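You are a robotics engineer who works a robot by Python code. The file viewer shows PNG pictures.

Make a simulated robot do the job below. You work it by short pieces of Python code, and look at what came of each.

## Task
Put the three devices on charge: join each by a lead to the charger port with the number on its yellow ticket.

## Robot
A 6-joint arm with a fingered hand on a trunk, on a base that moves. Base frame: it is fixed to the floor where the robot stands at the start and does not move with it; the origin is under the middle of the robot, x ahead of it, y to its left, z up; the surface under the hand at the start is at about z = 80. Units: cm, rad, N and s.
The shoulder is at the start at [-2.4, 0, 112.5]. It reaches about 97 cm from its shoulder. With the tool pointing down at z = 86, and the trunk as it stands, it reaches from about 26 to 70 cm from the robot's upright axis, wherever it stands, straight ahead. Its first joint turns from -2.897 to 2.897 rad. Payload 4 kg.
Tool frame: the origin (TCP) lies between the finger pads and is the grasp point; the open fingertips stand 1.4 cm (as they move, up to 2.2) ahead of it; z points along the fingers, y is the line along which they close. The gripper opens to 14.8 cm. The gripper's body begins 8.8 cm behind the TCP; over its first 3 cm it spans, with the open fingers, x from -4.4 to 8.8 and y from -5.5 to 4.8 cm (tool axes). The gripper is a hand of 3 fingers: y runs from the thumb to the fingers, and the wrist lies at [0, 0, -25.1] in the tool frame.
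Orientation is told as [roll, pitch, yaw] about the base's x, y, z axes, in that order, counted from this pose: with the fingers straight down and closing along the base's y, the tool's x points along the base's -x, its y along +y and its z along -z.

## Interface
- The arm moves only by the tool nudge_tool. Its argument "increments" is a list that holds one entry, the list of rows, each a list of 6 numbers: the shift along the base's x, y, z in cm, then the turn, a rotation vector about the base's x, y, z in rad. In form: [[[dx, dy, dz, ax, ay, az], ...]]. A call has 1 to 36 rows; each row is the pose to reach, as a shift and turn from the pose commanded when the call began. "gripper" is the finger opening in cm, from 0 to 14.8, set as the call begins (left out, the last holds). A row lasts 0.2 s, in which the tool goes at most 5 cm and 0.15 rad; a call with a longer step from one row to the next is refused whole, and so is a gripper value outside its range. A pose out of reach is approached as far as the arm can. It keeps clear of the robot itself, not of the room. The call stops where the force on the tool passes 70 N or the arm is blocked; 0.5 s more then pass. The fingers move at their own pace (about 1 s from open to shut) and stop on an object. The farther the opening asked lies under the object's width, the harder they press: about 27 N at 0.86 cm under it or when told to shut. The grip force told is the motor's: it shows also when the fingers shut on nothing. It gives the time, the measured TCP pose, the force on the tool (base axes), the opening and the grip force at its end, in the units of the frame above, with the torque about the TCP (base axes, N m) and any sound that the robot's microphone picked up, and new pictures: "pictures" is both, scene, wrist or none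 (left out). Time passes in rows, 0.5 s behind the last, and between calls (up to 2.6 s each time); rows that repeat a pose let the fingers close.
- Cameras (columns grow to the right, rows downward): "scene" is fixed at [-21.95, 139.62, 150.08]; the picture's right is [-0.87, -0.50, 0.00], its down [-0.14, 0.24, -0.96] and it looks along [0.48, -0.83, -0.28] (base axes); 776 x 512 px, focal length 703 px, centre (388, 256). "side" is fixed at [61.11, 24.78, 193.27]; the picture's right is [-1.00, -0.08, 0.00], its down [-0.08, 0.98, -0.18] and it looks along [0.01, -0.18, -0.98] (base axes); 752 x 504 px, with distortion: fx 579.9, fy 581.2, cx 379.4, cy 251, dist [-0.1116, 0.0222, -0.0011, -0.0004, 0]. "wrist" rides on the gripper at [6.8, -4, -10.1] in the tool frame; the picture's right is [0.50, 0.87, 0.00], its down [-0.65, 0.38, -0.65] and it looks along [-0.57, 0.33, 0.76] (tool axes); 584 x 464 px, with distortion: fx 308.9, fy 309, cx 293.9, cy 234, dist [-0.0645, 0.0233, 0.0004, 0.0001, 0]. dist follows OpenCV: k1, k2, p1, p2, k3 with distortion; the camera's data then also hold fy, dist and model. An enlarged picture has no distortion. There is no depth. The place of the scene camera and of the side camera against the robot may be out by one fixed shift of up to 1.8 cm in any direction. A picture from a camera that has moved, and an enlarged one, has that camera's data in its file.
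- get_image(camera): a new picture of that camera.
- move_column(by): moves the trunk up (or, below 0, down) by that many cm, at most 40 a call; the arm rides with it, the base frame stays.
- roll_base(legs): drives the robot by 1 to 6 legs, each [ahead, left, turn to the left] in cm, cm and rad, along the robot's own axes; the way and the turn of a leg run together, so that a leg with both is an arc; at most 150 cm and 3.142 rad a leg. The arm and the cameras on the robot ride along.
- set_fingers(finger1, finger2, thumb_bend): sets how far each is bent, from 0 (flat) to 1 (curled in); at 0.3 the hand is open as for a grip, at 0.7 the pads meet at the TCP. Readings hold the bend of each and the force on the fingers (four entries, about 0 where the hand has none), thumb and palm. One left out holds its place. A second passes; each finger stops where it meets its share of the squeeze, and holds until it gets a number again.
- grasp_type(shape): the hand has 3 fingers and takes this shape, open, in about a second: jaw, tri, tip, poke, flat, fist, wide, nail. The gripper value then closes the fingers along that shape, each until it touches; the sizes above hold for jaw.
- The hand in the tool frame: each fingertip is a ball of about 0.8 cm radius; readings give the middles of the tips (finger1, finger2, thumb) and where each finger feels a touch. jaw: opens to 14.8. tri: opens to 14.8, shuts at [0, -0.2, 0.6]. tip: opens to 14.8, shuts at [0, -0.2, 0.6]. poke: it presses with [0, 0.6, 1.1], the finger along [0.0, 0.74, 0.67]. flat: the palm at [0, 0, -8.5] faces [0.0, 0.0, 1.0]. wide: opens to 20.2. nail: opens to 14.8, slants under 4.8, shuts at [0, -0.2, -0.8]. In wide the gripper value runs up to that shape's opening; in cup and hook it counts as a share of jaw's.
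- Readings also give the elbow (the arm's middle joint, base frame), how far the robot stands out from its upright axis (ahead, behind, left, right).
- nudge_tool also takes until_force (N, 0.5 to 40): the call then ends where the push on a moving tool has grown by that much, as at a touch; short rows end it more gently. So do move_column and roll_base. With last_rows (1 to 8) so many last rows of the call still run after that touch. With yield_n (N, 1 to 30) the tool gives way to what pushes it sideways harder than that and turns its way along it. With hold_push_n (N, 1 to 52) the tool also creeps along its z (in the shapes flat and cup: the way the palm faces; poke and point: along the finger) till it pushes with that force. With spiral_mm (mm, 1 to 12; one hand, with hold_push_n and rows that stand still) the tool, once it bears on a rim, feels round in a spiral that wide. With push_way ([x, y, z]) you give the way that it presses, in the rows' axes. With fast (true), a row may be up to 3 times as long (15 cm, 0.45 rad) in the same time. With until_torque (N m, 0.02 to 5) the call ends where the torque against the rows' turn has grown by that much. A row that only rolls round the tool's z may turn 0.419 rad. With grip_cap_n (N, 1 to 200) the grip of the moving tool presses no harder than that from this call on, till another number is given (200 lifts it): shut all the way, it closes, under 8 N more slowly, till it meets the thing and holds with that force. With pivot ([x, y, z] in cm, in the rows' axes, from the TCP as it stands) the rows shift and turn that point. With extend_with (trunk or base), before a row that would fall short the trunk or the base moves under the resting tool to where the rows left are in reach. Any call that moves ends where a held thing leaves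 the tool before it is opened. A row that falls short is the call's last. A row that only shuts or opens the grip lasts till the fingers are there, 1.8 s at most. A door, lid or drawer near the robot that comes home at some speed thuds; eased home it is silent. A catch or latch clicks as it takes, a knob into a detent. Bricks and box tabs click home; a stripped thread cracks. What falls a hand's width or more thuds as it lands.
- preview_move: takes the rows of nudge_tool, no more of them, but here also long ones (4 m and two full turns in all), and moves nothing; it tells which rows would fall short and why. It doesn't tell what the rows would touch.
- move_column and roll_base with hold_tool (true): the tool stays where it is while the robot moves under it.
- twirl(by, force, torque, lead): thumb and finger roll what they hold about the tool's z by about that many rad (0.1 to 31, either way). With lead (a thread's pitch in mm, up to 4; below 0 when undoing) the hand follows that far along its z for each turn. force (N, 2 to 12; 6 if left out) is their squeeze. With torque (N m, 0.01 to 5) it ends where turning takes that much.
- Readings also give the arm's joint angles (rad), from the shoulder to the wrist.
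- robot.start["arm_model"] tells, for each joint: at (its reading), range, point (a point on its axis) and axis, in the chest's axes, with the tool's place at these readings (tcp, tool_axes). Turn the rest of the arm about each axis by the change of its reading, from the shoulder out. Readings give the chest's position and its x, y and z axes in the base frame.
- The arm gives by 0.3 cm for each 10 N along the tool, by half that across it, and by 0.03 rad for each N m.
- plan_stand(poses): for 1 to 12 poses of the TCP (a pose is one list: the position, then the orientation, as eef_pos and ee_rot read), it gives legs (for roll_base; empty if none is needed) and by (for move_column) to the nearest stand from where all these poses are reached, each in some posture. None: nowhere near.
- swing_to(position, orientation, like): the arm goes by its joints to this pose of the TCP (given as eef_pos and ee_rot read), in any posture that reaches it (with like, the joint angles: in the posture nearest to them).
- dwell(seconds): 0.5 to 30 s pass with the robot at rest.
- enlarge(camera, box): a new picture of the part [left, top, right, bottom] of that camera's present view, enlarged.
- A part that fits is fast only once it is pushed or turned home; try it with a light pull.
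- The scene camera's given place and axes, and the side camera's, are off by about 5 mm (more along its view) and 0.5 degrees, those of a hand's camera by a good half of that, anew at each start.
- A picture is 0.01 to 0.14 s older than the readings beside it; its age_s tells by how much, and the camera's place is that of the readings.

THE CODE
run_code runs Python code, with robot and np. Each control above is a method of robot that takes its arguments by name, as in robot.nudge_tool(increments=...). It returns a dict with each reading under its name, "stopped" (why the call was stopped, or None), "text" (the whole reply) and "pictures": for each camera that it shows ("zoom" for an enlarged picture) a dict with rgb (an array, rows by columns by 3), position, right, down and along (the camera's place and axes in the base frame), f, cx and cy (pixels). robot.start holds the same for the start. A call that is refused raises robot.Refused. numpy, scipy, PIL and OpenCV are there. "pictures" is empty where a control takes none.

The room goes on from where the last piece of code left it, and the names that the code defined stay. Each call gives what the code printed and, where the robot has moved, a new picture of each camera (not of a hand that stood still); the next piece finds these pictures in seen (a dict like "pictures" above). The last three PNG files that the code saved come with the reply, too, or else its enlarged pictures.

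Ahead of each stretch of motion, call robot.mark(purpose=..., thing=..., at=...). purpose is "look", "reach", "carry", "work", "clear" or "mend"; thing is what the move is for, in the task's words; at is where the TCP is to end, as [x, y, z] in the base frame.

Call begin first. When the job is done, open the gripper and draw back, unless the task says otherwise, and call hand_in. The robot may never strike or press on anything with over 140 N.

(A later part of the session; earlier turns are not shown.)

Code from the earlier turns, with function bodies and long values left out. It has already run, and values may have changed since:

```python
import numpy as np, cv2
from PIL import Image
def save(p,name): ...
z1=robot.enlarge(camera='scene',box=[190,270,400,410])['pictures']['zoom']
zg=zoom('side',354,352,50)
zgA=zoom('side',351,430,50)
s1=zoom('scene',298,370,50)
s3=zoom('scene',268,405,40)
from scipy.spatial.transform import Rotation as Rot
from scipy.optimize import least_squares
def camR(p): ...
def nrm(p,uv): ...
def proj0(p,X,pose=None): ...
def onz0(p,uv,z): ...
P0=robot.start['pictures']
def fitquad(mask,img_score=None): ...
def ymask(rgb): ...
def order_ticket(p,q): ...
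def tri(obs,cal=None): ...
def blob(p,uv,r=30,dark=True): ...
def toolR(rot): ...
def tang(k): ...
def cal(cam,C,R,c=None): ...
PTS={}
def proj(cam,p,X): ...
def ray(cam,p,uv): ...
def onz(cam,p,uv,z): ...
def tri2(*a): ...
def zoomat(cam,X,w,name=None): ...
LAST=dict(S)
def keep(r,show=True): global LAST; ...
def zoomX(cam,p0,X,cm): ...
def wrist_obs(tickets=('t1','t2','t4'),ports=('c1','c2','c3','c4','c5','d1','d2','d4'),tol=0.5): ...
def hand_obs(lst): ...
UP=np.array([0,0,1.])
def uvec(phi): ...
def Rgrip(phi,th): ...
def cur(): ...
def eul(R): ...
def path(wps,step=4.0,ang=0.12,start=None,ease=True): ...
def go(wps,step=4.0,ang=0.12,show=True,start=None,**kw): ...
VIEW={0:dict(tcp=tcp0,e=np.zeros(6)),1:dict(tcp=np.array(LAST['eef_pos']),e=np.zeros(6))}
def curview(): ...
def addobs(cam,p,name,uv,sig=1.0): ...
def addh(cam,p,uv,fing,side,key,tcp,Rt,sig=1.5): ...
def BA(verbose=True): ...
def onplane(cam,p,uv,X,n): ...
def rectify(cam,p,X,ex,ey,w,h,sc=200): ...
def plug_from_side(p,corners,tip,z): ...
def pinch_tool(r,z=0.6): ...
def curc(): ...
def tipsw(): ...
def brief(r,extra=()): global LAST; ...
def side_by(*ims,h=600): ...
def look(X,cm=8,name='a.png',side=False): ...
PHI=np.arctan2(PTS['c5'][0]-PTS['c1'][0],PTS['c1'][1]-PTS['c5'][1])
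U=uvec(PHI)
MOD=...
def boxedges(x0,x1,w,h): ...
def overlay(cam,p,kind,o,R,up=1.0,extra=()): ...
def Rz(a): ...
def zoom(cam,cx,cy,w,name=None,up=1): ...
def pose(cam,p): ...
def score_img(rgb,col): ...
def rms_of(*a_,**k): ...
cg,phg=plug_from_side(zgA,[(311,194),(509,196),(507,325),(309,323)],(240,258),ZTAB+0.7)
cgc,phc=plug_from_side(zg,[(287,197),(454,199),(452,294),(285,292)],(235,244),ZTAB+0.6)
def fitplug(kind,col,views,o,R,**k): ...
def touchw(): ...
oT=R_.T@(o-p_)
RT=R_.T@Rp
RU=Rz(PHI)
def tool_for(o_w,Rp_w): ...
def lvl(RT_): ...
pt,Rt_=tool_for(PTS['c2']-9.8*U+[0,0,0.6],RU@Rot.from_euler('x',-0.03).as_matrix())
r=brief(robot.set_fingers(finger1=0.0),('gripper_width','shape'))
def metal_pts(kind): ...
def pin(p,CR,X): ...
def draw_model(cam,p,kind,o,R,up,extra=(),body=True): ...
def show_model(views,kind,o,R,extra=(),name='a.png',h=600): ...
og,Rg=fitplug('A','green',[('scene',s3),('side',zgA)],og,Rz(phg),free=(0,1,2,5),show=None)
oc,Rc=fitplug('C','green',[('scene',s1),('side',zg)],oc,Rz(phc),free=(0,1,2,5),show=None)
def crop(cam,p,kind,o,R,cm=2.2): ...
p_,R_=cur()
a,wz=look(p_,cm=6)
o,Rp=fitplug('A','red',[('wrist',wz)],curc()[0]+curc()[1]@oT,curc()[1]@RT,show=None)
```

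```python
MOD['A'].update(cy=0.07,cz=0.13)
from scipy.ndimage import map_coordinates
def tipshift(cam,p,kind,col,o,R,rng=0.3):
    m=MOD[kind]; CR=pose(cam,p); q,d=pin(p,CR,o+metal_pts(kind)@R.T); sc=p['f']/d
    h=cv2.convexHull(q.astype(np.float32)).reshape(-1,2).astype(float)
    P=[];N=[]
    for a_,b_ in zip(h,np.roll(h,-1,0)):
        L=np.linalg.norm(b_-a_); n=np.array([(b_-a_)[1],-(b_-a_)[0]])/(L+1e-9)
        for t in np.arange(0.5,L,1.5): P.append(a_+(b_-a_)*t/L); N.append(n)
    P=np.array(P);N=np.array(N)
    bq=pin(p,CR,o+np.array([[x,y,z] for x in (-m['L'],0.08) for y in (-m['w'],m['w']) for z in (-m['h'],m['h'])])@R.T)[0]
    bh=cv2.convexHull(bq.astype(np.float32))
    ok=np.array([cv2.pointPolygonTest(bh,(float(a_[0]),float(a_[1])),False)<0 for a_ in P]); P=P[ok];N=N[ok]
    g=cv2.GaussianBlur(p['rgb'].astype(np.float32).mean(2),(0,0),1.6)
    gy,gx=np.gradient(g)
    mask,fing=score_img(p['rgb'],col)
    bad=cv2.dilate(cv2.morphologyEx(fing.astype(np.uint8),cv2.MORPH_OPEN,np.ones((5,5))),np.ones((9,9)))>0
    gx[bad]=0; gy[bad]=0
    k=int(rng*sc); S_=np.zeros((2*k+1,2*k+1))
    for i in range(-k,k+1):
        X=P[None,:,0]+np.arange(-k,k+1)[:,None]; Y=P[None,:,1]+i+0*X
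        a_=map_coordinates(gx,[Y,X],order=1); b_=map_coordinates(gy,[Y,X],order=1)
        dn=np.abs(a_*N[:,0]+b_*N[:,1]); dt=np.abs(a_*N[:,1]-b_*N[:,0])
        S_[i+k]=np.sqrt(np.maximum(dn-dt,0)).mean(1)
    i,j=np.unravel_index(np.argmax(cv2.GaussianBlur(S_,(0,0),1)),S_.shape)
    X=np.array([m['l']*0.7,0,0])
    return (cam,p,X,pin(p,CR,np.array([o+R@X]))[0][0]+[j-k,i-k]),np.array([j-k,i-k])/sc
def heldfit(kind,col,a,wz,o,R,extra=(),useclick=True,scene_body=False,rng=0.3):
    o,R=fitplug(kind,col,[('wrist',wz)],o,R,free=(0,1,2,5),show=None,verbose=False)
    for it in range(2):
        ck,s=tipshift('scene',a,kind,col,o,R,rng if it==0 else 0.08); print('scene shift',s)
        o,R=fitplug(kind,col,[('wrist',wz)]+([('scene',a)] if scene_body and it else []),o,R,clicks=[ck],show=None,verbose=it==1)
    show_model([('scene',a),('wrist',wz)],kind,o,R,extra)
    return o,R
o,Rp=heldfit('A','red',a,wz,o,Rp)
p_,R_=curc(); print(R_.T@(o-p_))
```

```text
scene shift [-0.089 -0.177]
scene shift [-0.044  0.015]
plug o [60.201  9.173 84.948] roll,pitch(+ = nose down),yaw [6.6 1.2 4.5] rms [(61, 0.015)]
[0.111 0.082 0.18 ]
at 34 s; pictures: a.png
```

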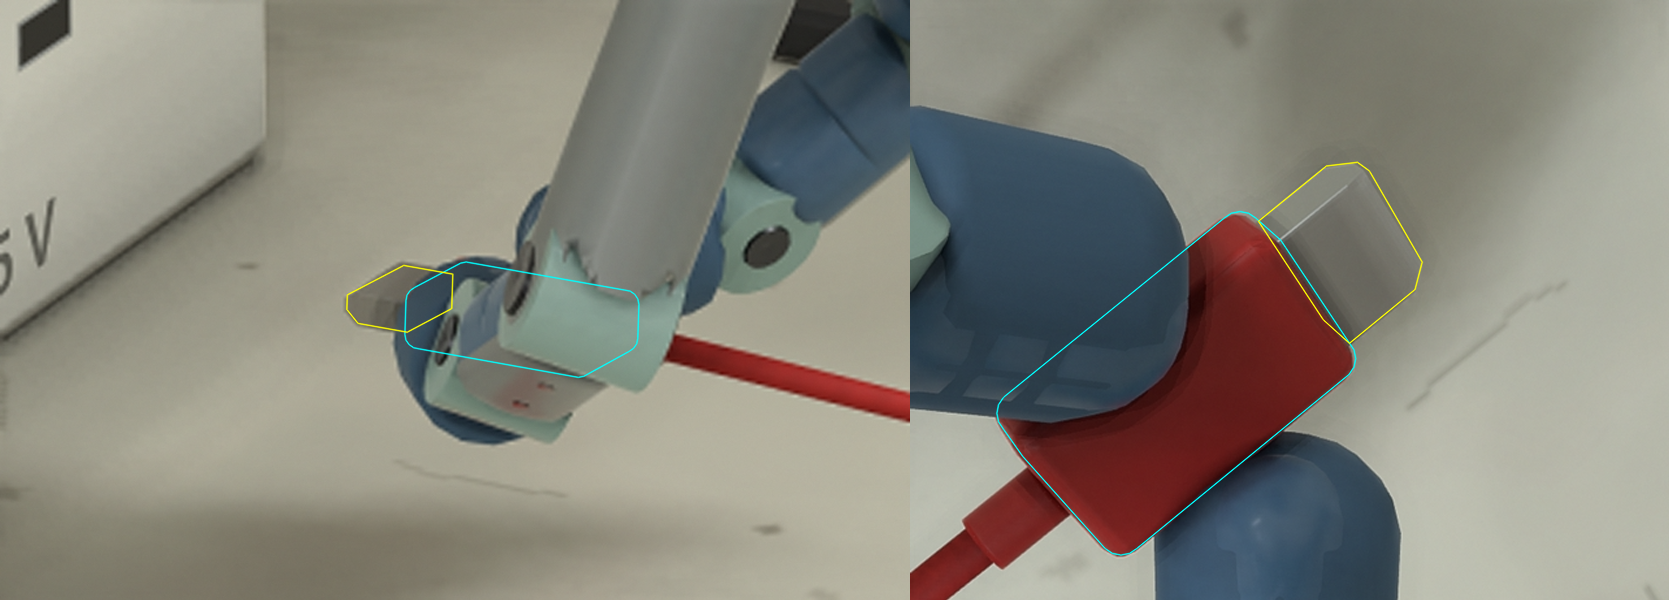

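```python
def heldfit(kind,col,a,wz,o,R,extra=(),rng=0.3,free=(0,1,2,3,4,5),clk=None):
    o0=o.copy()
    o,R=fitplug(kind,col,[('wrist',wz)],o,R,free=(0,1,2,5),show=None,verbose=False)
    o,R=fitplug(kind,col,[('wrist',wz)],o,R,free=free,show=None)
    X=np.array([MOD[kind]['l']*0.7,0,0]); uvw=pin(wz,pose('wrist',wz),np.array([o+R@X]))[0][0]
    # depth along the wrist ray as expected, then from the scene camera
    C,d=ray('wrist',wz,uvw); o=C+d[0]*((o0+R@X-C)@d[0])-R@X
    ck,s=tipshift('scene',a,kind,col,o,R,rng)
    P,e=tri2(('wrist',wz,uvw),('scene',a,ck[3] if clk is None else np.array(clk)))
    o=P-R@X; print('scene shift',np.round(s,3),'misfit px',e,'o',np.round(o,3))
    show_model([('scene',a),('wrist',wz)],kind,o,R,extra)
    return o,R
p_,R_=curc()
o,Rp=heldfit('A','red',a,wz,p_+R_@oT,R_@RT)
PHI=np.arctan2(PTS['c5'][0]-PTS['c1'][0],PTS['c1'][1]-PTS['c5'][1]); U=uvec(PHI); LV=np.cross(UP,U); RU=Rz(PHI); print(np.degrees(PHI))
oT=R_.T@(o-p_); RT=R_.T@Rp
d=PTS['c2']-1.5*U-o
# forward first at this height, sinking to the port's height on the last part
rows=[]
for s in (0.02,0.06,0.13,0.22,0.33,0.45,0.58,0.71,0.83,0.93,0.98,1.0):
    k=np.clip((s-0.45)/0.5,0,1); k=k*k*(3-2*k)
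    rows.append([d[0]*s,d[1]*s,d[2]*k,0,0,0])
print(d)
r=brief(robot.nudge_tool(increments=[rows]),('gripper_width',)); print(tipsw())
```

```text
plug o [60.193  9.036 84.719] roll,pitch(+ = nose down),yaw [-0.5  0.9  4.4] rms [(61, 0.004)]
scene shift [-0.059  0.044] misfit px [array([ 1.1, -3. ]), array([ 2.2, -0.4])] o [60.156  9.216 84.987]
4.291821133552484
[ 8.311  0.366 -0.815]
{'t': 37.0, 'eef_pos': [68.38, 9.38, 84.26], 'ee_rot': [0.217, 0.398, -2.498], 'contact_force': [0.3, -0.3, -0.8], 'wrist_torque': [-0.01, 0.04, -0.04], 'gripper_force': 2.5, 'bend': [0.16, 0.71, 0.56], 'finger forces': [0.1, 2.6, 0.1, 0.0, 2.6, 0.0], 'fingertips': [[8.43, 4.89, -0.43], [-1.37, 0.88, -0.94], [0.01, -1.69, -0.84]], 'touch': [None, [-1.17, 0.16, -0.52], [-0.43, -1.24, -0.7]], 'gripper_width': 9.25}
[[76.95   9.955 88.885]
 [67.421  7.839 84.75 ]
 [67.147 10.744 84.685]]
at 37 s; pictures: scene, wrist, side, a.png
```

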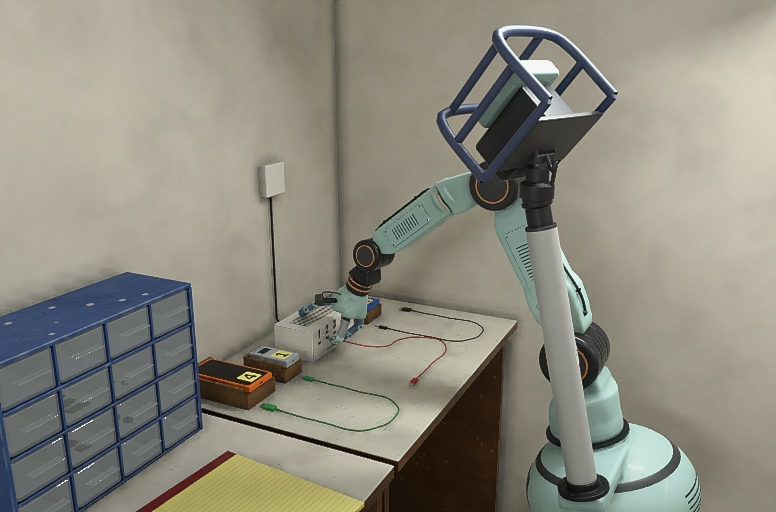

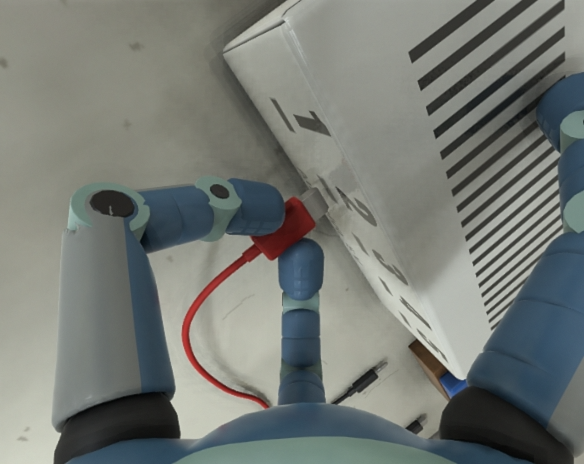

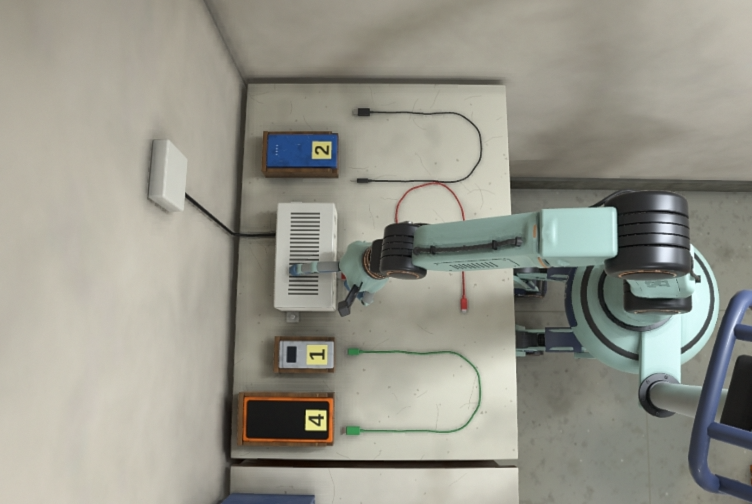

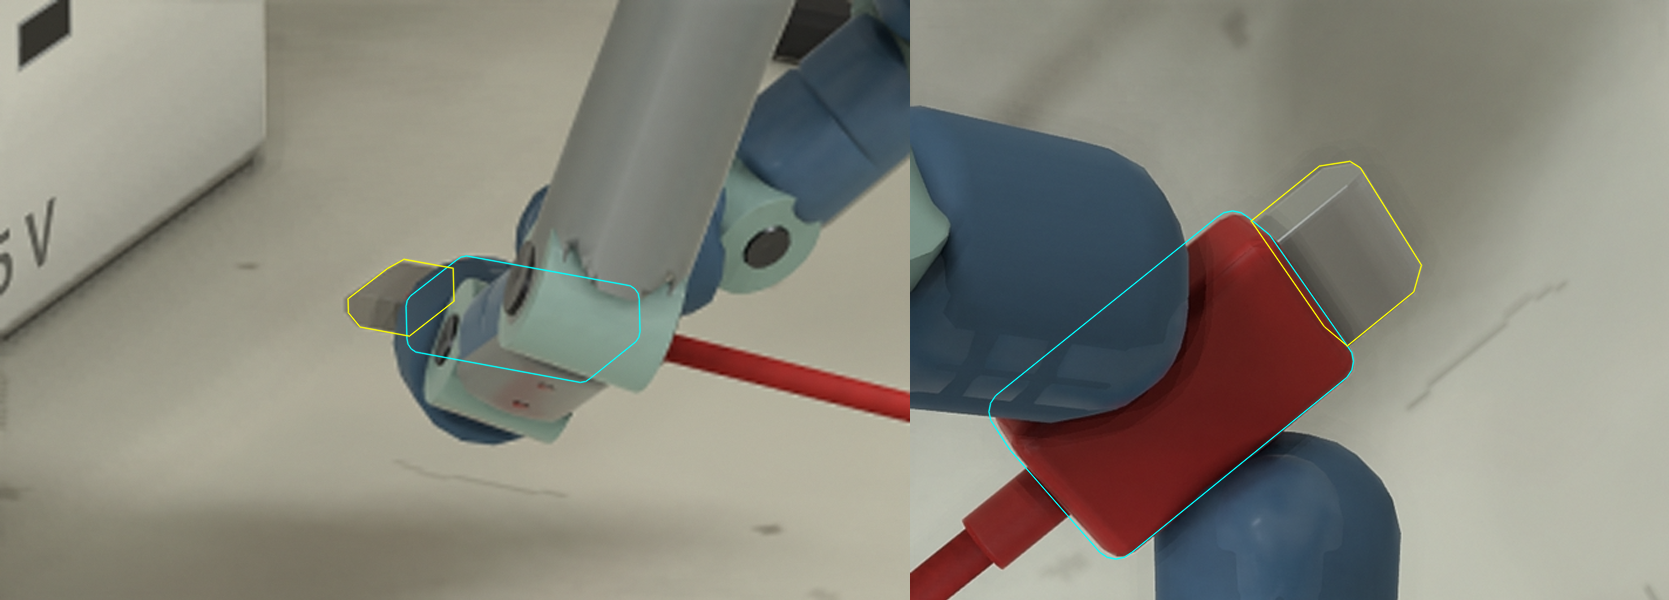

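```python
p_,R_=cur()
a,wz=look(PTS['c2']-1.2*U,cm=7)
Image.fromarray(np.hstack([draw_model(c,p,'A',p_+R_@oT,R_@RT,800/p['rgb'].shape[0]*1.001,[PTS['c1'],PTS['c2'],PTS['c3']])[:800] for c,p in (('scene',a),('wrist',wz))])).save('a.png')
```

```text
at 37 s; pictures: none, as the robot has not moved
```

View /workdir/runs/start0/a.png

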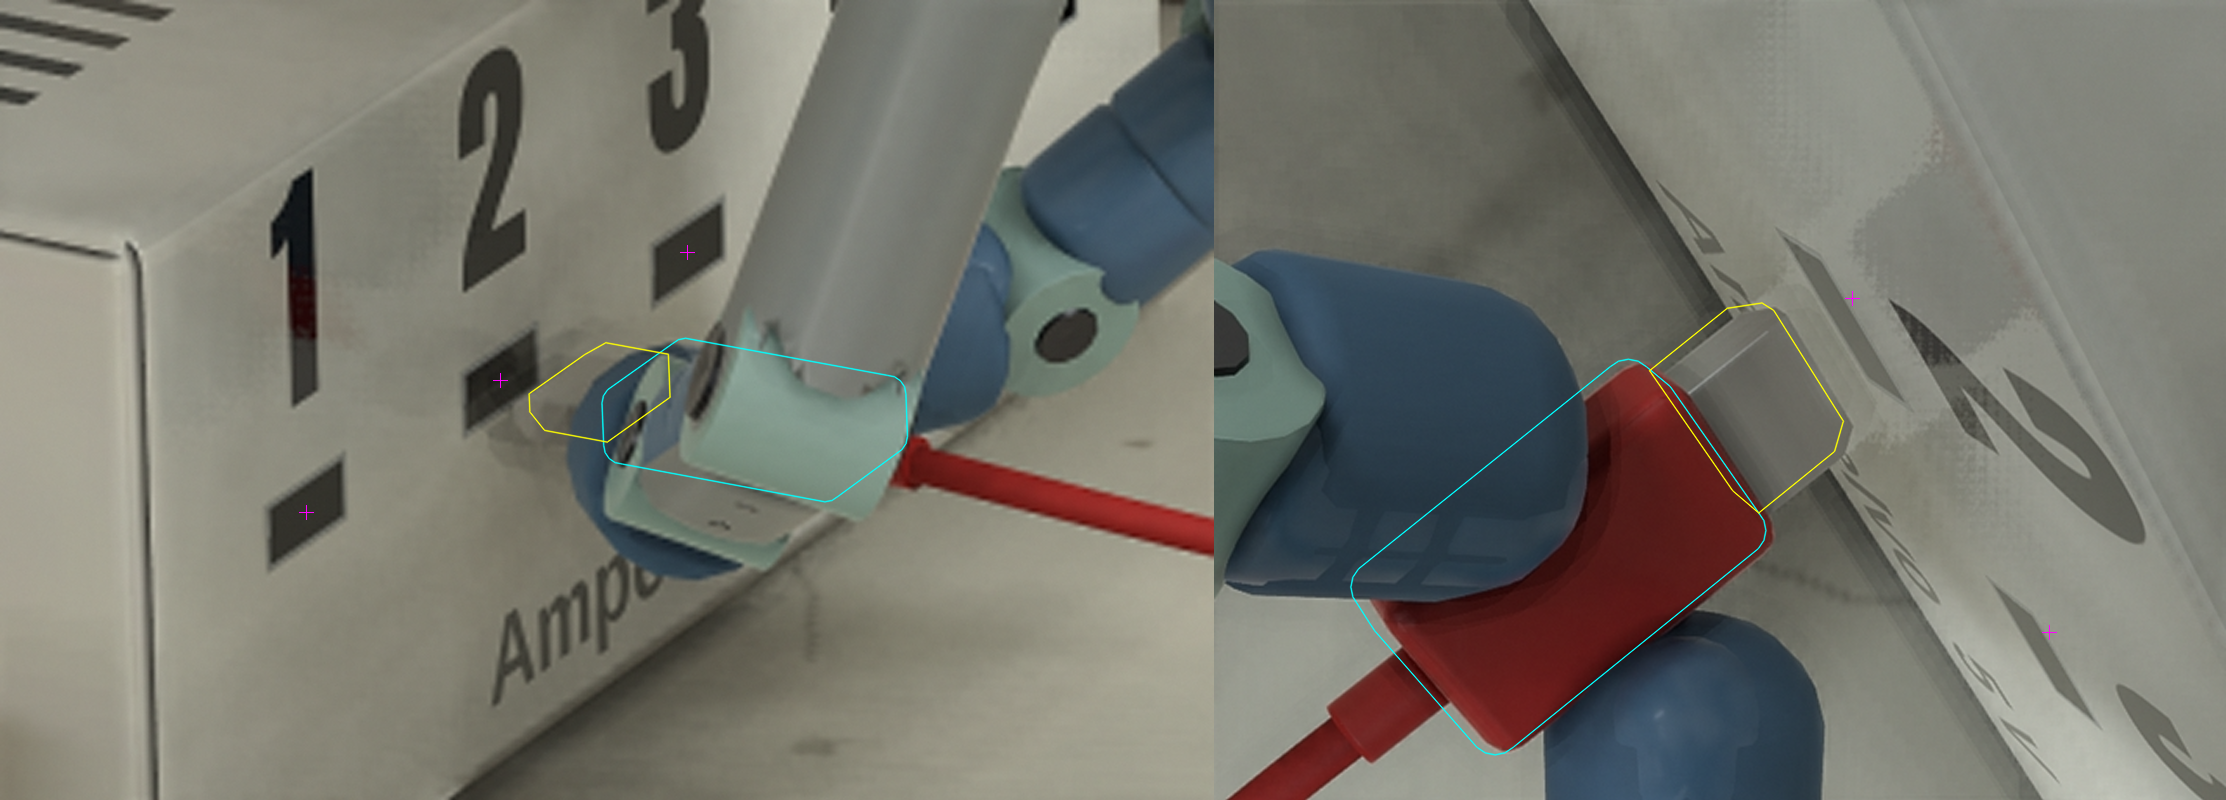

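```python
r=brief(robot.set_fingers(finger1=0.0)); print(tipsw())
def stretch(im,lo=2,hi=98):
    a,b=np.percentile(im,[lo,hi]); return np.clip((im.astype(float)-a)/(b-a)*255,0,255).astype(np.uint8)
def closeup(X,cms=4.5,cmw=7,name='a.png',st=True):
    a=zoomX('scene',P0['scene'],X,cms)
    w0=robot.get_image(camera='wrist')['pictures']['wrist']; wz=zoomX('wrist',w0,X,cmw)
    ims=[cv2.resize(stretch(p['rgb']) if st else p['rgb'],None,fx=1.5,fy=1.5,interpolation=cv2.INTER_CUBIC) for p in (a,wz)]
    Image.fromarray(ims[0]).save('s.png'); Image.fromarray(ims[1]).save('w.png')
    return a,wz
a,wz=closeup(PTS['c2']-1.5*U,cms=6.5)
```

```text
{'t': 37.9, 'eef_pos': [68.38, 9.37, 84.28], 'ee_rot': [0.218, 0.396, -2.501], 'contact_force': [-0.2, 0.1, 0.0], 'mean force': [0.19, 0.01, -0.07], 'wrist_torque': [0.02, 0.0, 0.02], 'gripper_force': 2.3, 'bend': [0.12, 0.71, 0.56], 'finger forces': [0.0, 2.6, 0.1, 0.0, 2.7, 0.1], 'fingertips': [[8.93, 5.12, -0.78], [-1.37, 0.88, -0.94], [0.01, -1.69, -0.84]], 'touch': [None, [-1.19, 0.19, -0.53], [-0.39, -1.21, -0.74]]}
[[77.294  9.991 89.449]
 [67.416  7.833 84.774]
 [67.152 10.739 84.703]]
at 38 s; pictures: scene, wrist, side, s.png, w.png
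```

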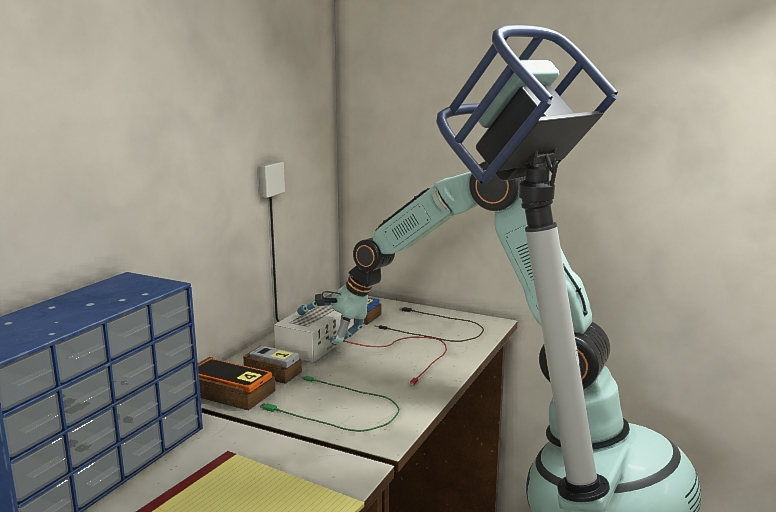

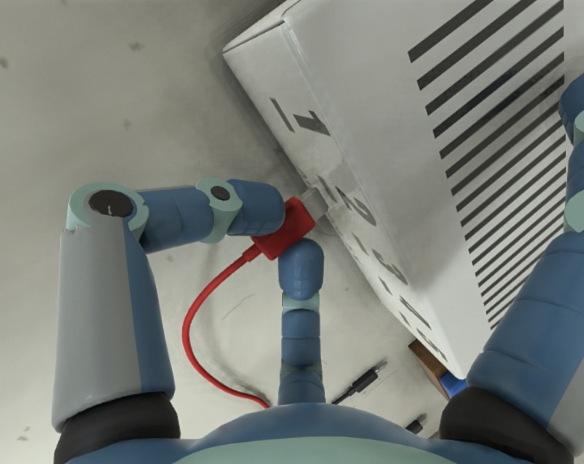

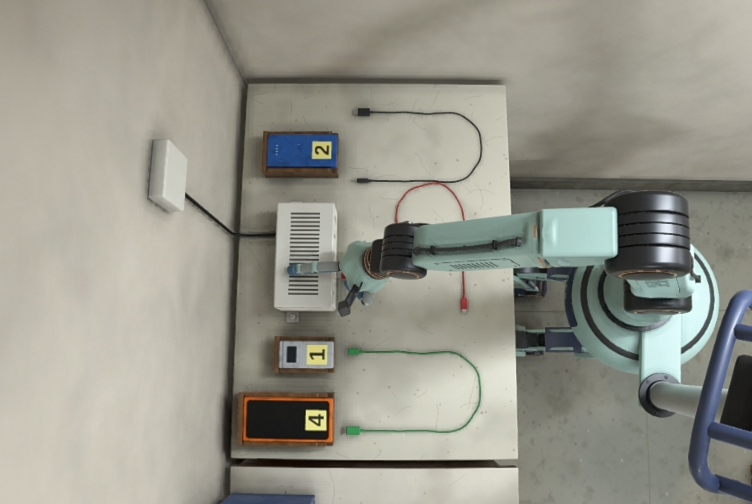

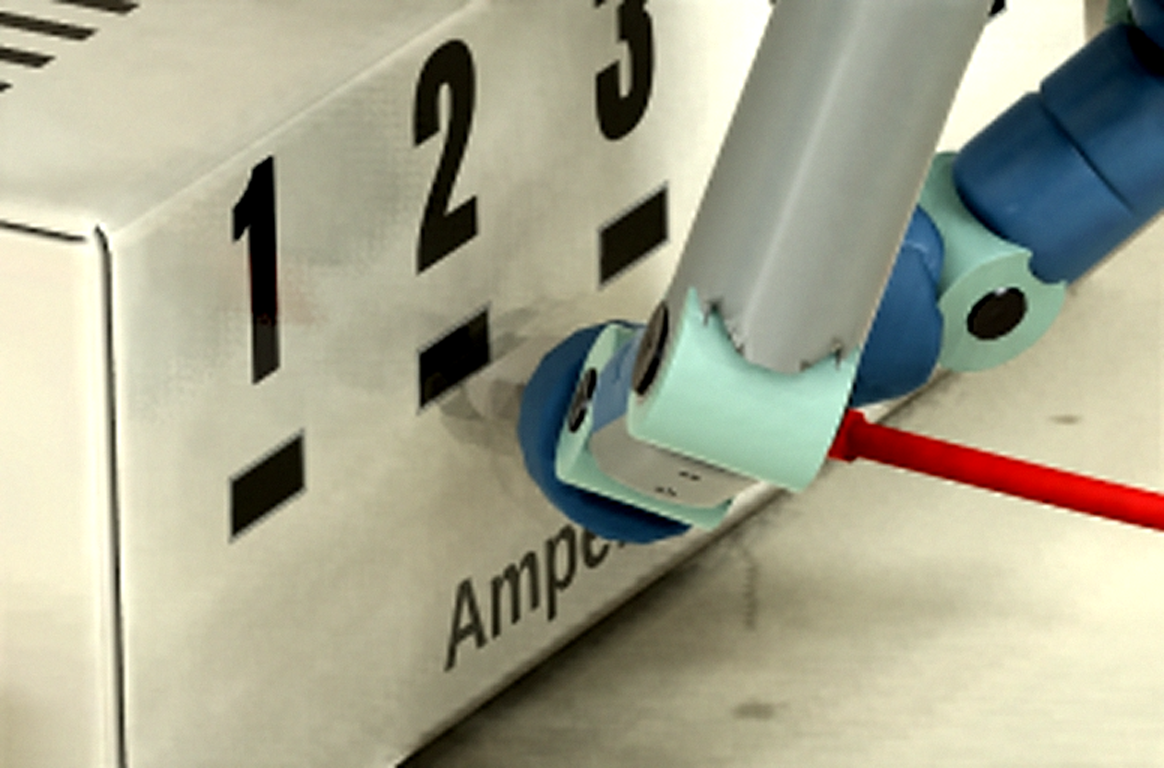

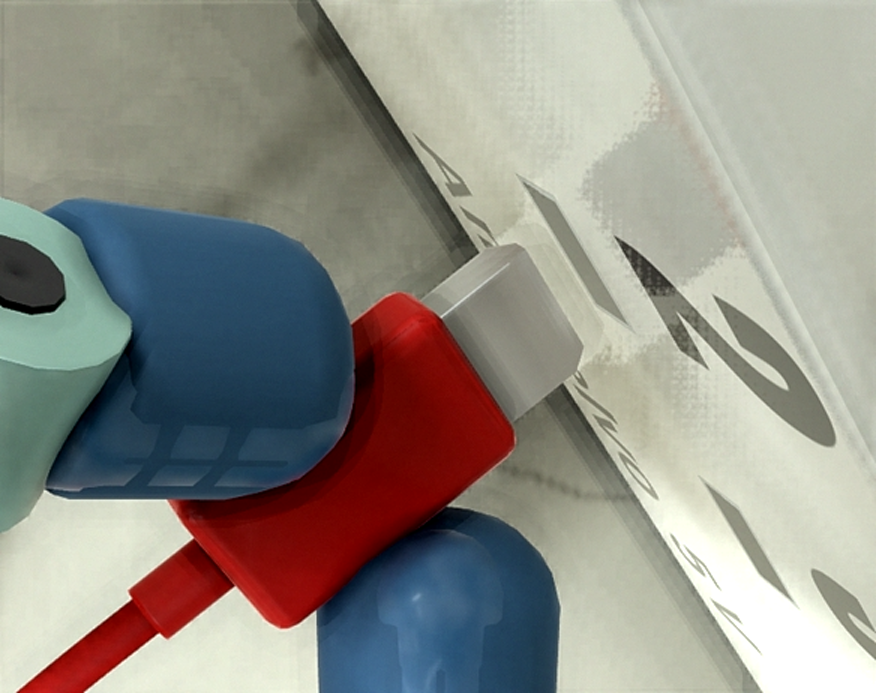

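```python
def fitview(obs):
    """obs: (pic, X world, uv). fits only the reading error of the present pose"""
    k=curview(); v=VIEW[k]
    def res(e):
        v['e']=e; out=[e/np.array([.1]*3+[.002]*3)]
        for p,X,uv in obs:
            q,d=pin(p,pose('wrist',p),np.array([X])); out.append((q[0]-uv)*d/p['f']/0.015)
        return np.concatenate(out)
    s=least_squares(res,np.zeros(6),x_scale=[.1]*3+[.002]*3); v['e']=s.x
    print('view e',np.round(s.x,4),'res',np.round(s.fun[6:]*0.015,3))
def c15(u,v): return (np.array([u,v])+0.5)/1.5-0.5
fitview([(wz,PTS['c2'],c15(575,253.5)),(wz,PTS['c3'],c15(749.5,542))])
p_,R_=curc()
o,Rp=heldfit('A','red',a,wz,p_+R_@oT,R_@RT,extra=[PTS['c2']],rng=0.15)
def report(o,Rp,port,kind):
    t=o+Rp@[MOD[kind]['l'],0,0]; d=t-PTS[port]
    print('tip rel. port (ahead,left,up)',np.round([d@U,d@LV,d[2]],3),'angles rel',np.round(Rot.from_matrix(RU.T@Rp).as_euler('xyz',degrees=True),1))
    return np.array([d@U,d@LV,d[2]])
report(o,Rp,'c2','A')
X,e=tri2(('wrist',wz,c15(150,616)),('scene',a,c15(864,438))); d=X-PTS['c2']; print('relief end',np.round([d@U,d@LV,d[2]],3),e)
```

```text
view e [ 0.135  0.072 -0.08   0.     0.    -0.   ] res [ 0.008  0.    -0.007 -0.004]
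plug o [68.757  9.278 83.878] roll,pitch(+ = nose down),yaw [-1.2  0.6  4.1] rms [(48, 0.004)]
scene shift [0.    0.091] misfit px [array([ 0.2, -0.8]), array([ 0.7, -0.2])] o [68.728  9.38  84.038]
tip rel. port (ahead,left,up) [-0.355 -0.225 -0.144] angles rel [-1.2  0.6 -0.2]
relief end [-4.562 -0.282 -0.126] [array([-0.1,  2.5]), array([-1.7,  1.1])]
at 38 s; pictures: a.png
```

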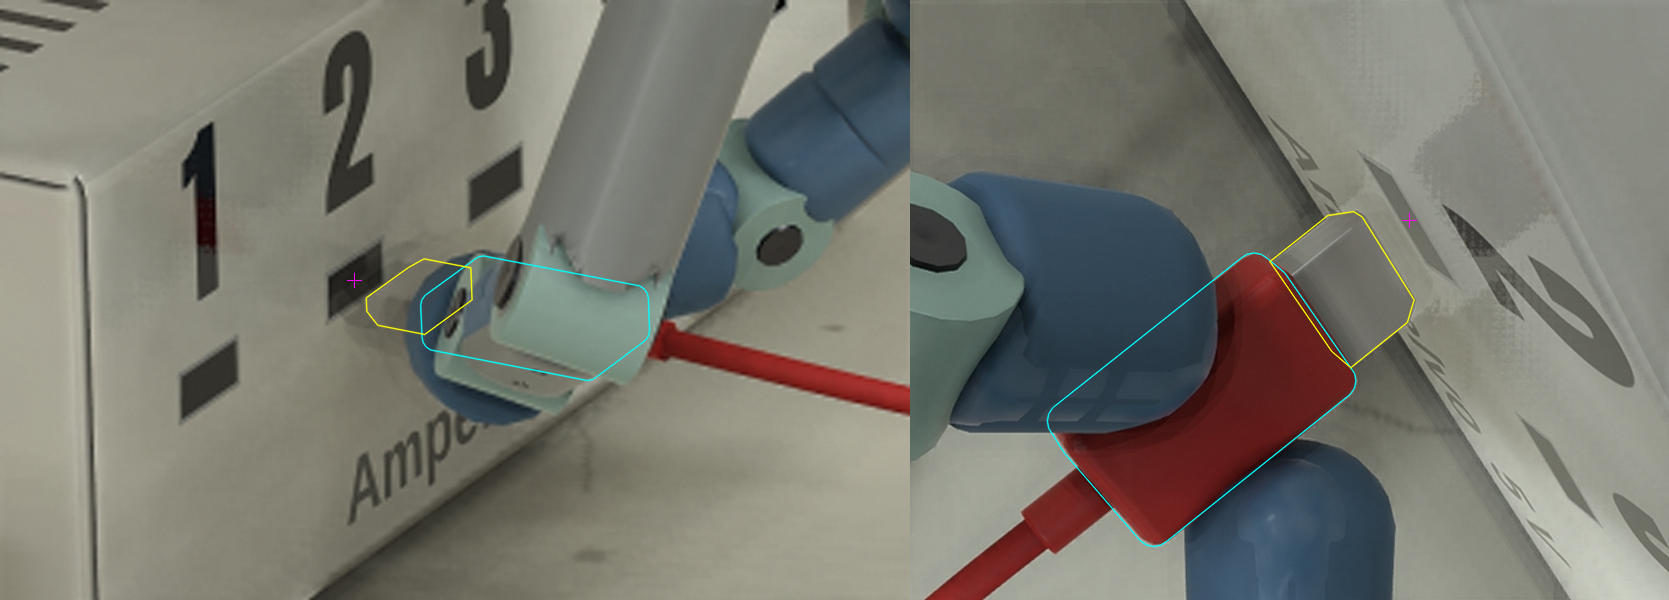

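```python
addobs('wrist',wz,'c2',c15(575,253.5),2); addobs('wrist',wz,'c3',c15(749.5,542),2)
def step(f,l,u,n=1,**kw):
    d=f*U+l*LV+u*UP
    return brief(robot.nudge_tool(increments=[[list(d*(i+1)/n)+[0,0,0] for i in range(n)]],**kw))
p_,R_=curc(); oT=R_.T@(o-p_); RT=R_.T@Rp; print(oT)
r=step(0.12,0.23,0.14,2)
a,wz=closeup(PTS['c2']-1.5*U,cms=6.5)
```

```text
[0.061 0.129 0.235]
{'t': 38.6, 'eef_pos': [68.55, 9.64, 84.3], 'ee_rot': [0.218, 0.396, -2.501], 'contact_force': [-0.4, -0.7, 0.1], 'wrist_torque': [-0.04, 0.04, 0.03], 'gripper_force': 2.4, 'bend': [0.12, 0.71, 0.56], 'finger forces': [0.0, 2.6, 0.0, 0.1, 2.6, 0.0], 'fingertips': [[8.89, 5.08, -0.69], [-1.37, 0.88, -0.94], [0.01, -1.69, -0.84]], 'touch': [None, [-1.23, 0.18, -0.44], [-0.44, -1.21, -0.76]]}
at 39 s; pictures: scene, wrist, side, s.png, w.png
```

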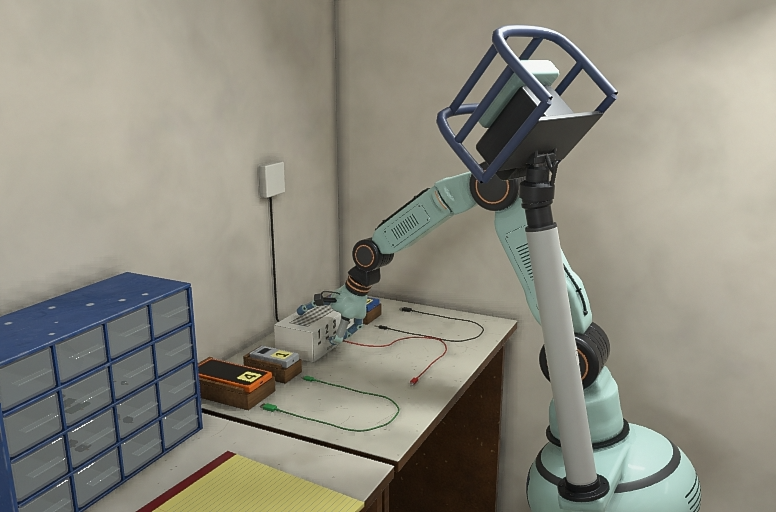

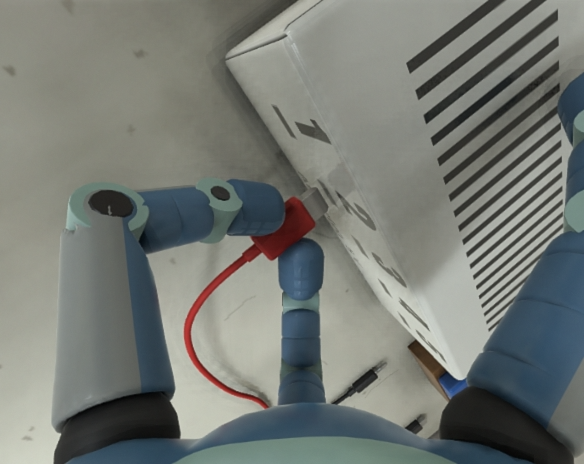

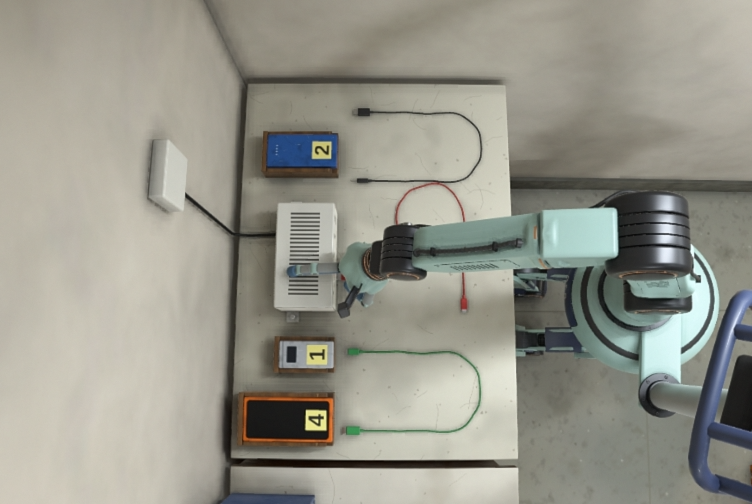

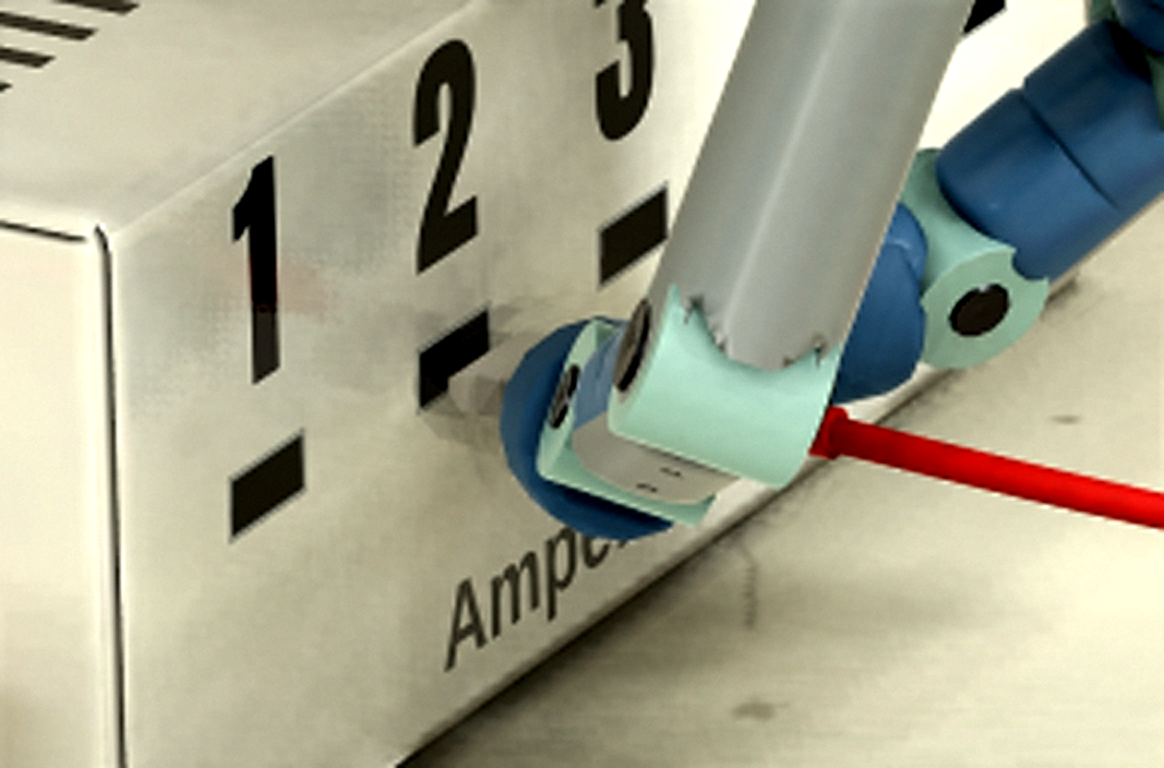

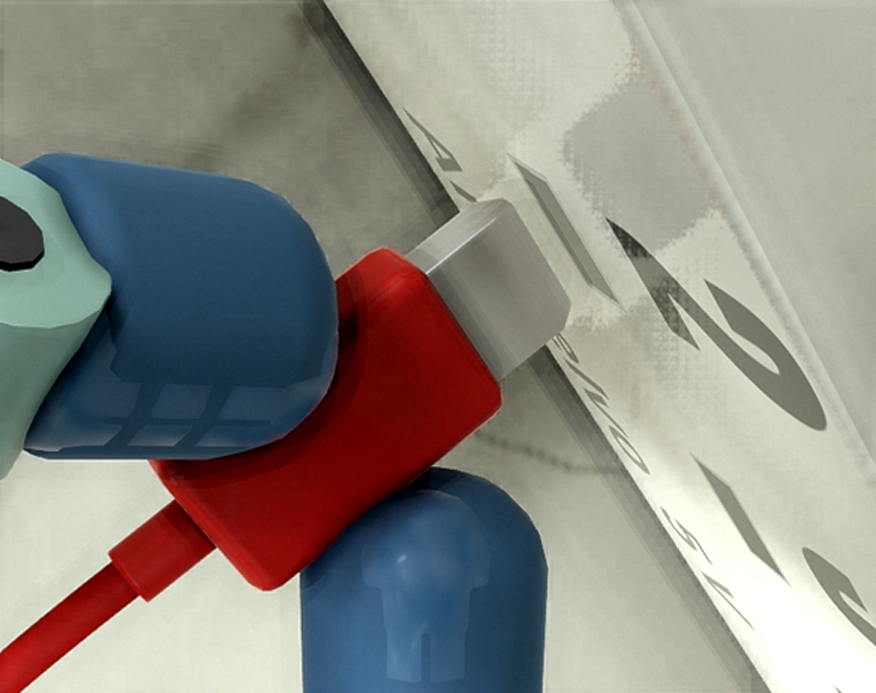

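```python
fitview([(wz,PTS['c2'],c15((508+626)/2,(152+312)/2)),(wz,PTS['c3'],c15((692+788)/2,(453+583)/2))])
p_,R_=curc()
o,Rp=heldfit('A','red',a,wz,p_+R_@oT,R_@RT,extra=[PTS['c2']],rng=0.15)
report(o,Rp,'c2','A')
X,e=tri2(('wrist',wz,c15(128,577)),('scene',a,c15(844,434))); d=X-PTS['c2']; print('relief end',np.round([d@U,d@LV,d[2]],3),e)
```

```text
view e [ 0.09  -0.066  0.033  0.    -0.    -0.   ] res [ 0.004  0.003 -0.002 -0.002]
plug o [68.774  9.568 84.036] roll,pitch(+ = nose down),yaw [-1.2  0.9  3.9] rms [(49, 0.004)]
scene shift [-0.03  -0.045] misfit px [array([ 0.2, -0.7]), array([ 0.6, -0.2])] o [68.751  9.652 84.167]
tip rel. port (ahead,left,up) [-0.312  0.042 -0.019] angles rel [-1.2  0.9 -0.4]
relief end [-4.521  0.032  0.034] [array([-0.1,  1.7]), array([-1.2,  0.7])]
at 39 s; pictures: a.png
```

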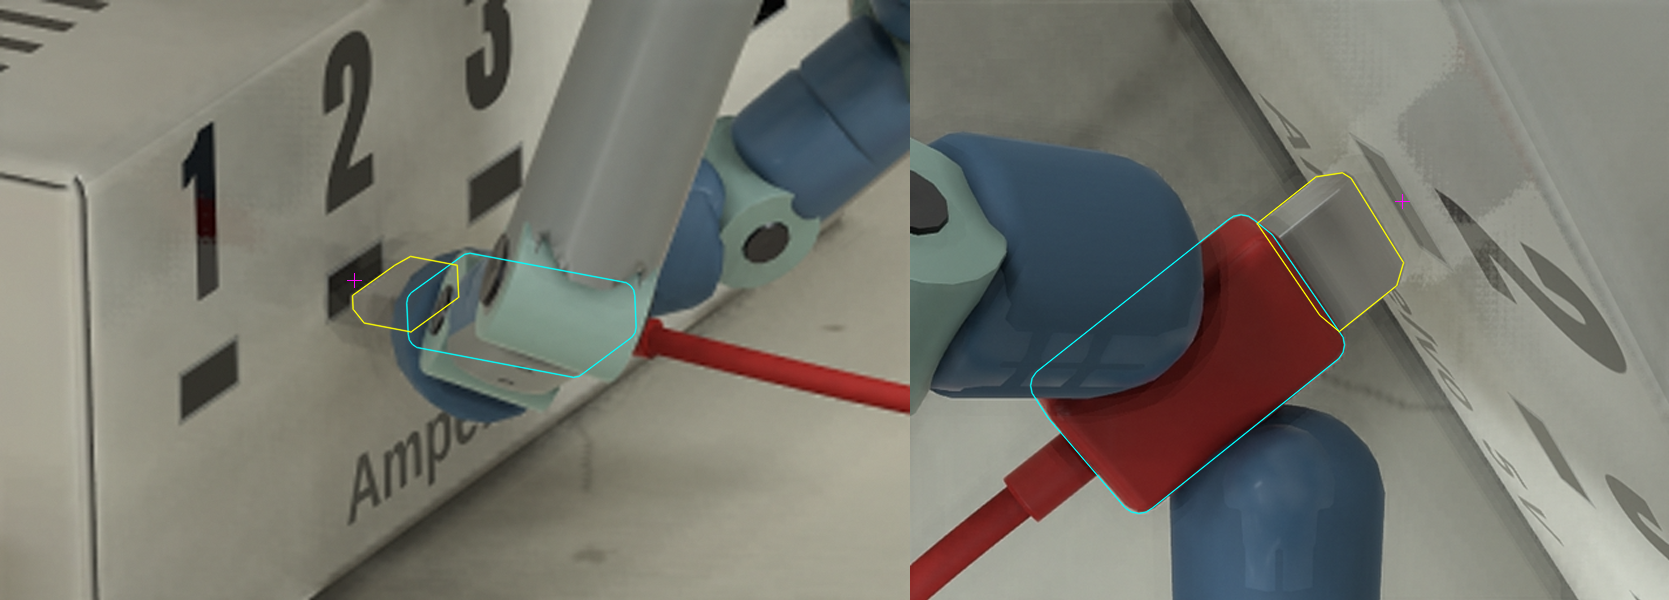

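```python
addobs('wrist',wz,'c2',c15((508+626)/2,(152+312)/2),2); addobs('wrist',wz,'c3',c15((692+788)/2,(453+583)/2),2)
robot.mark(purpose='work',thing="red lead's big plug into charger port 2",at=list(np.round(np.array(LAST['eef_pos'])+1.25*U,2)))
rows=[list(U*s+LV*-0.03*min(1,s/0.3))+[0,0,0] for s in np.arange(1,12)*0.12]
r=brief(robot.nudge_tool(increments=[rows],until_force=3.5))
a,wz=closeup(PTS['c2']-1.3*U,cms=6.5)
```

```text
{'t': 41.3, 'eef_pos': [69.55, 9.86, 84.39], 'ee_rot': [0.219, 0.396, -2.498], 'contact_force': [-1.9, -0.5, -0.2], 'wrist_torque': [0.0, 0.01, 0.03], 'gripper_force': 2.3, 'bend': [0.12, 0.71, 0.56], 'finger forces': [0.1, 2.8, 0.0, 0.0, 1.8, 0.1], 'fingertips': [[8.89, 5.08, -0.69], [-1.49, 0.68, -0.92], [0.01, -1.69, -0.84]], 'touch': [None, [-1.33, 0.11, -0.21], [-0.44, -1.29, -0.59]]}
at 42 s; pictures: scene, wrist, side, s.png, w.png
```

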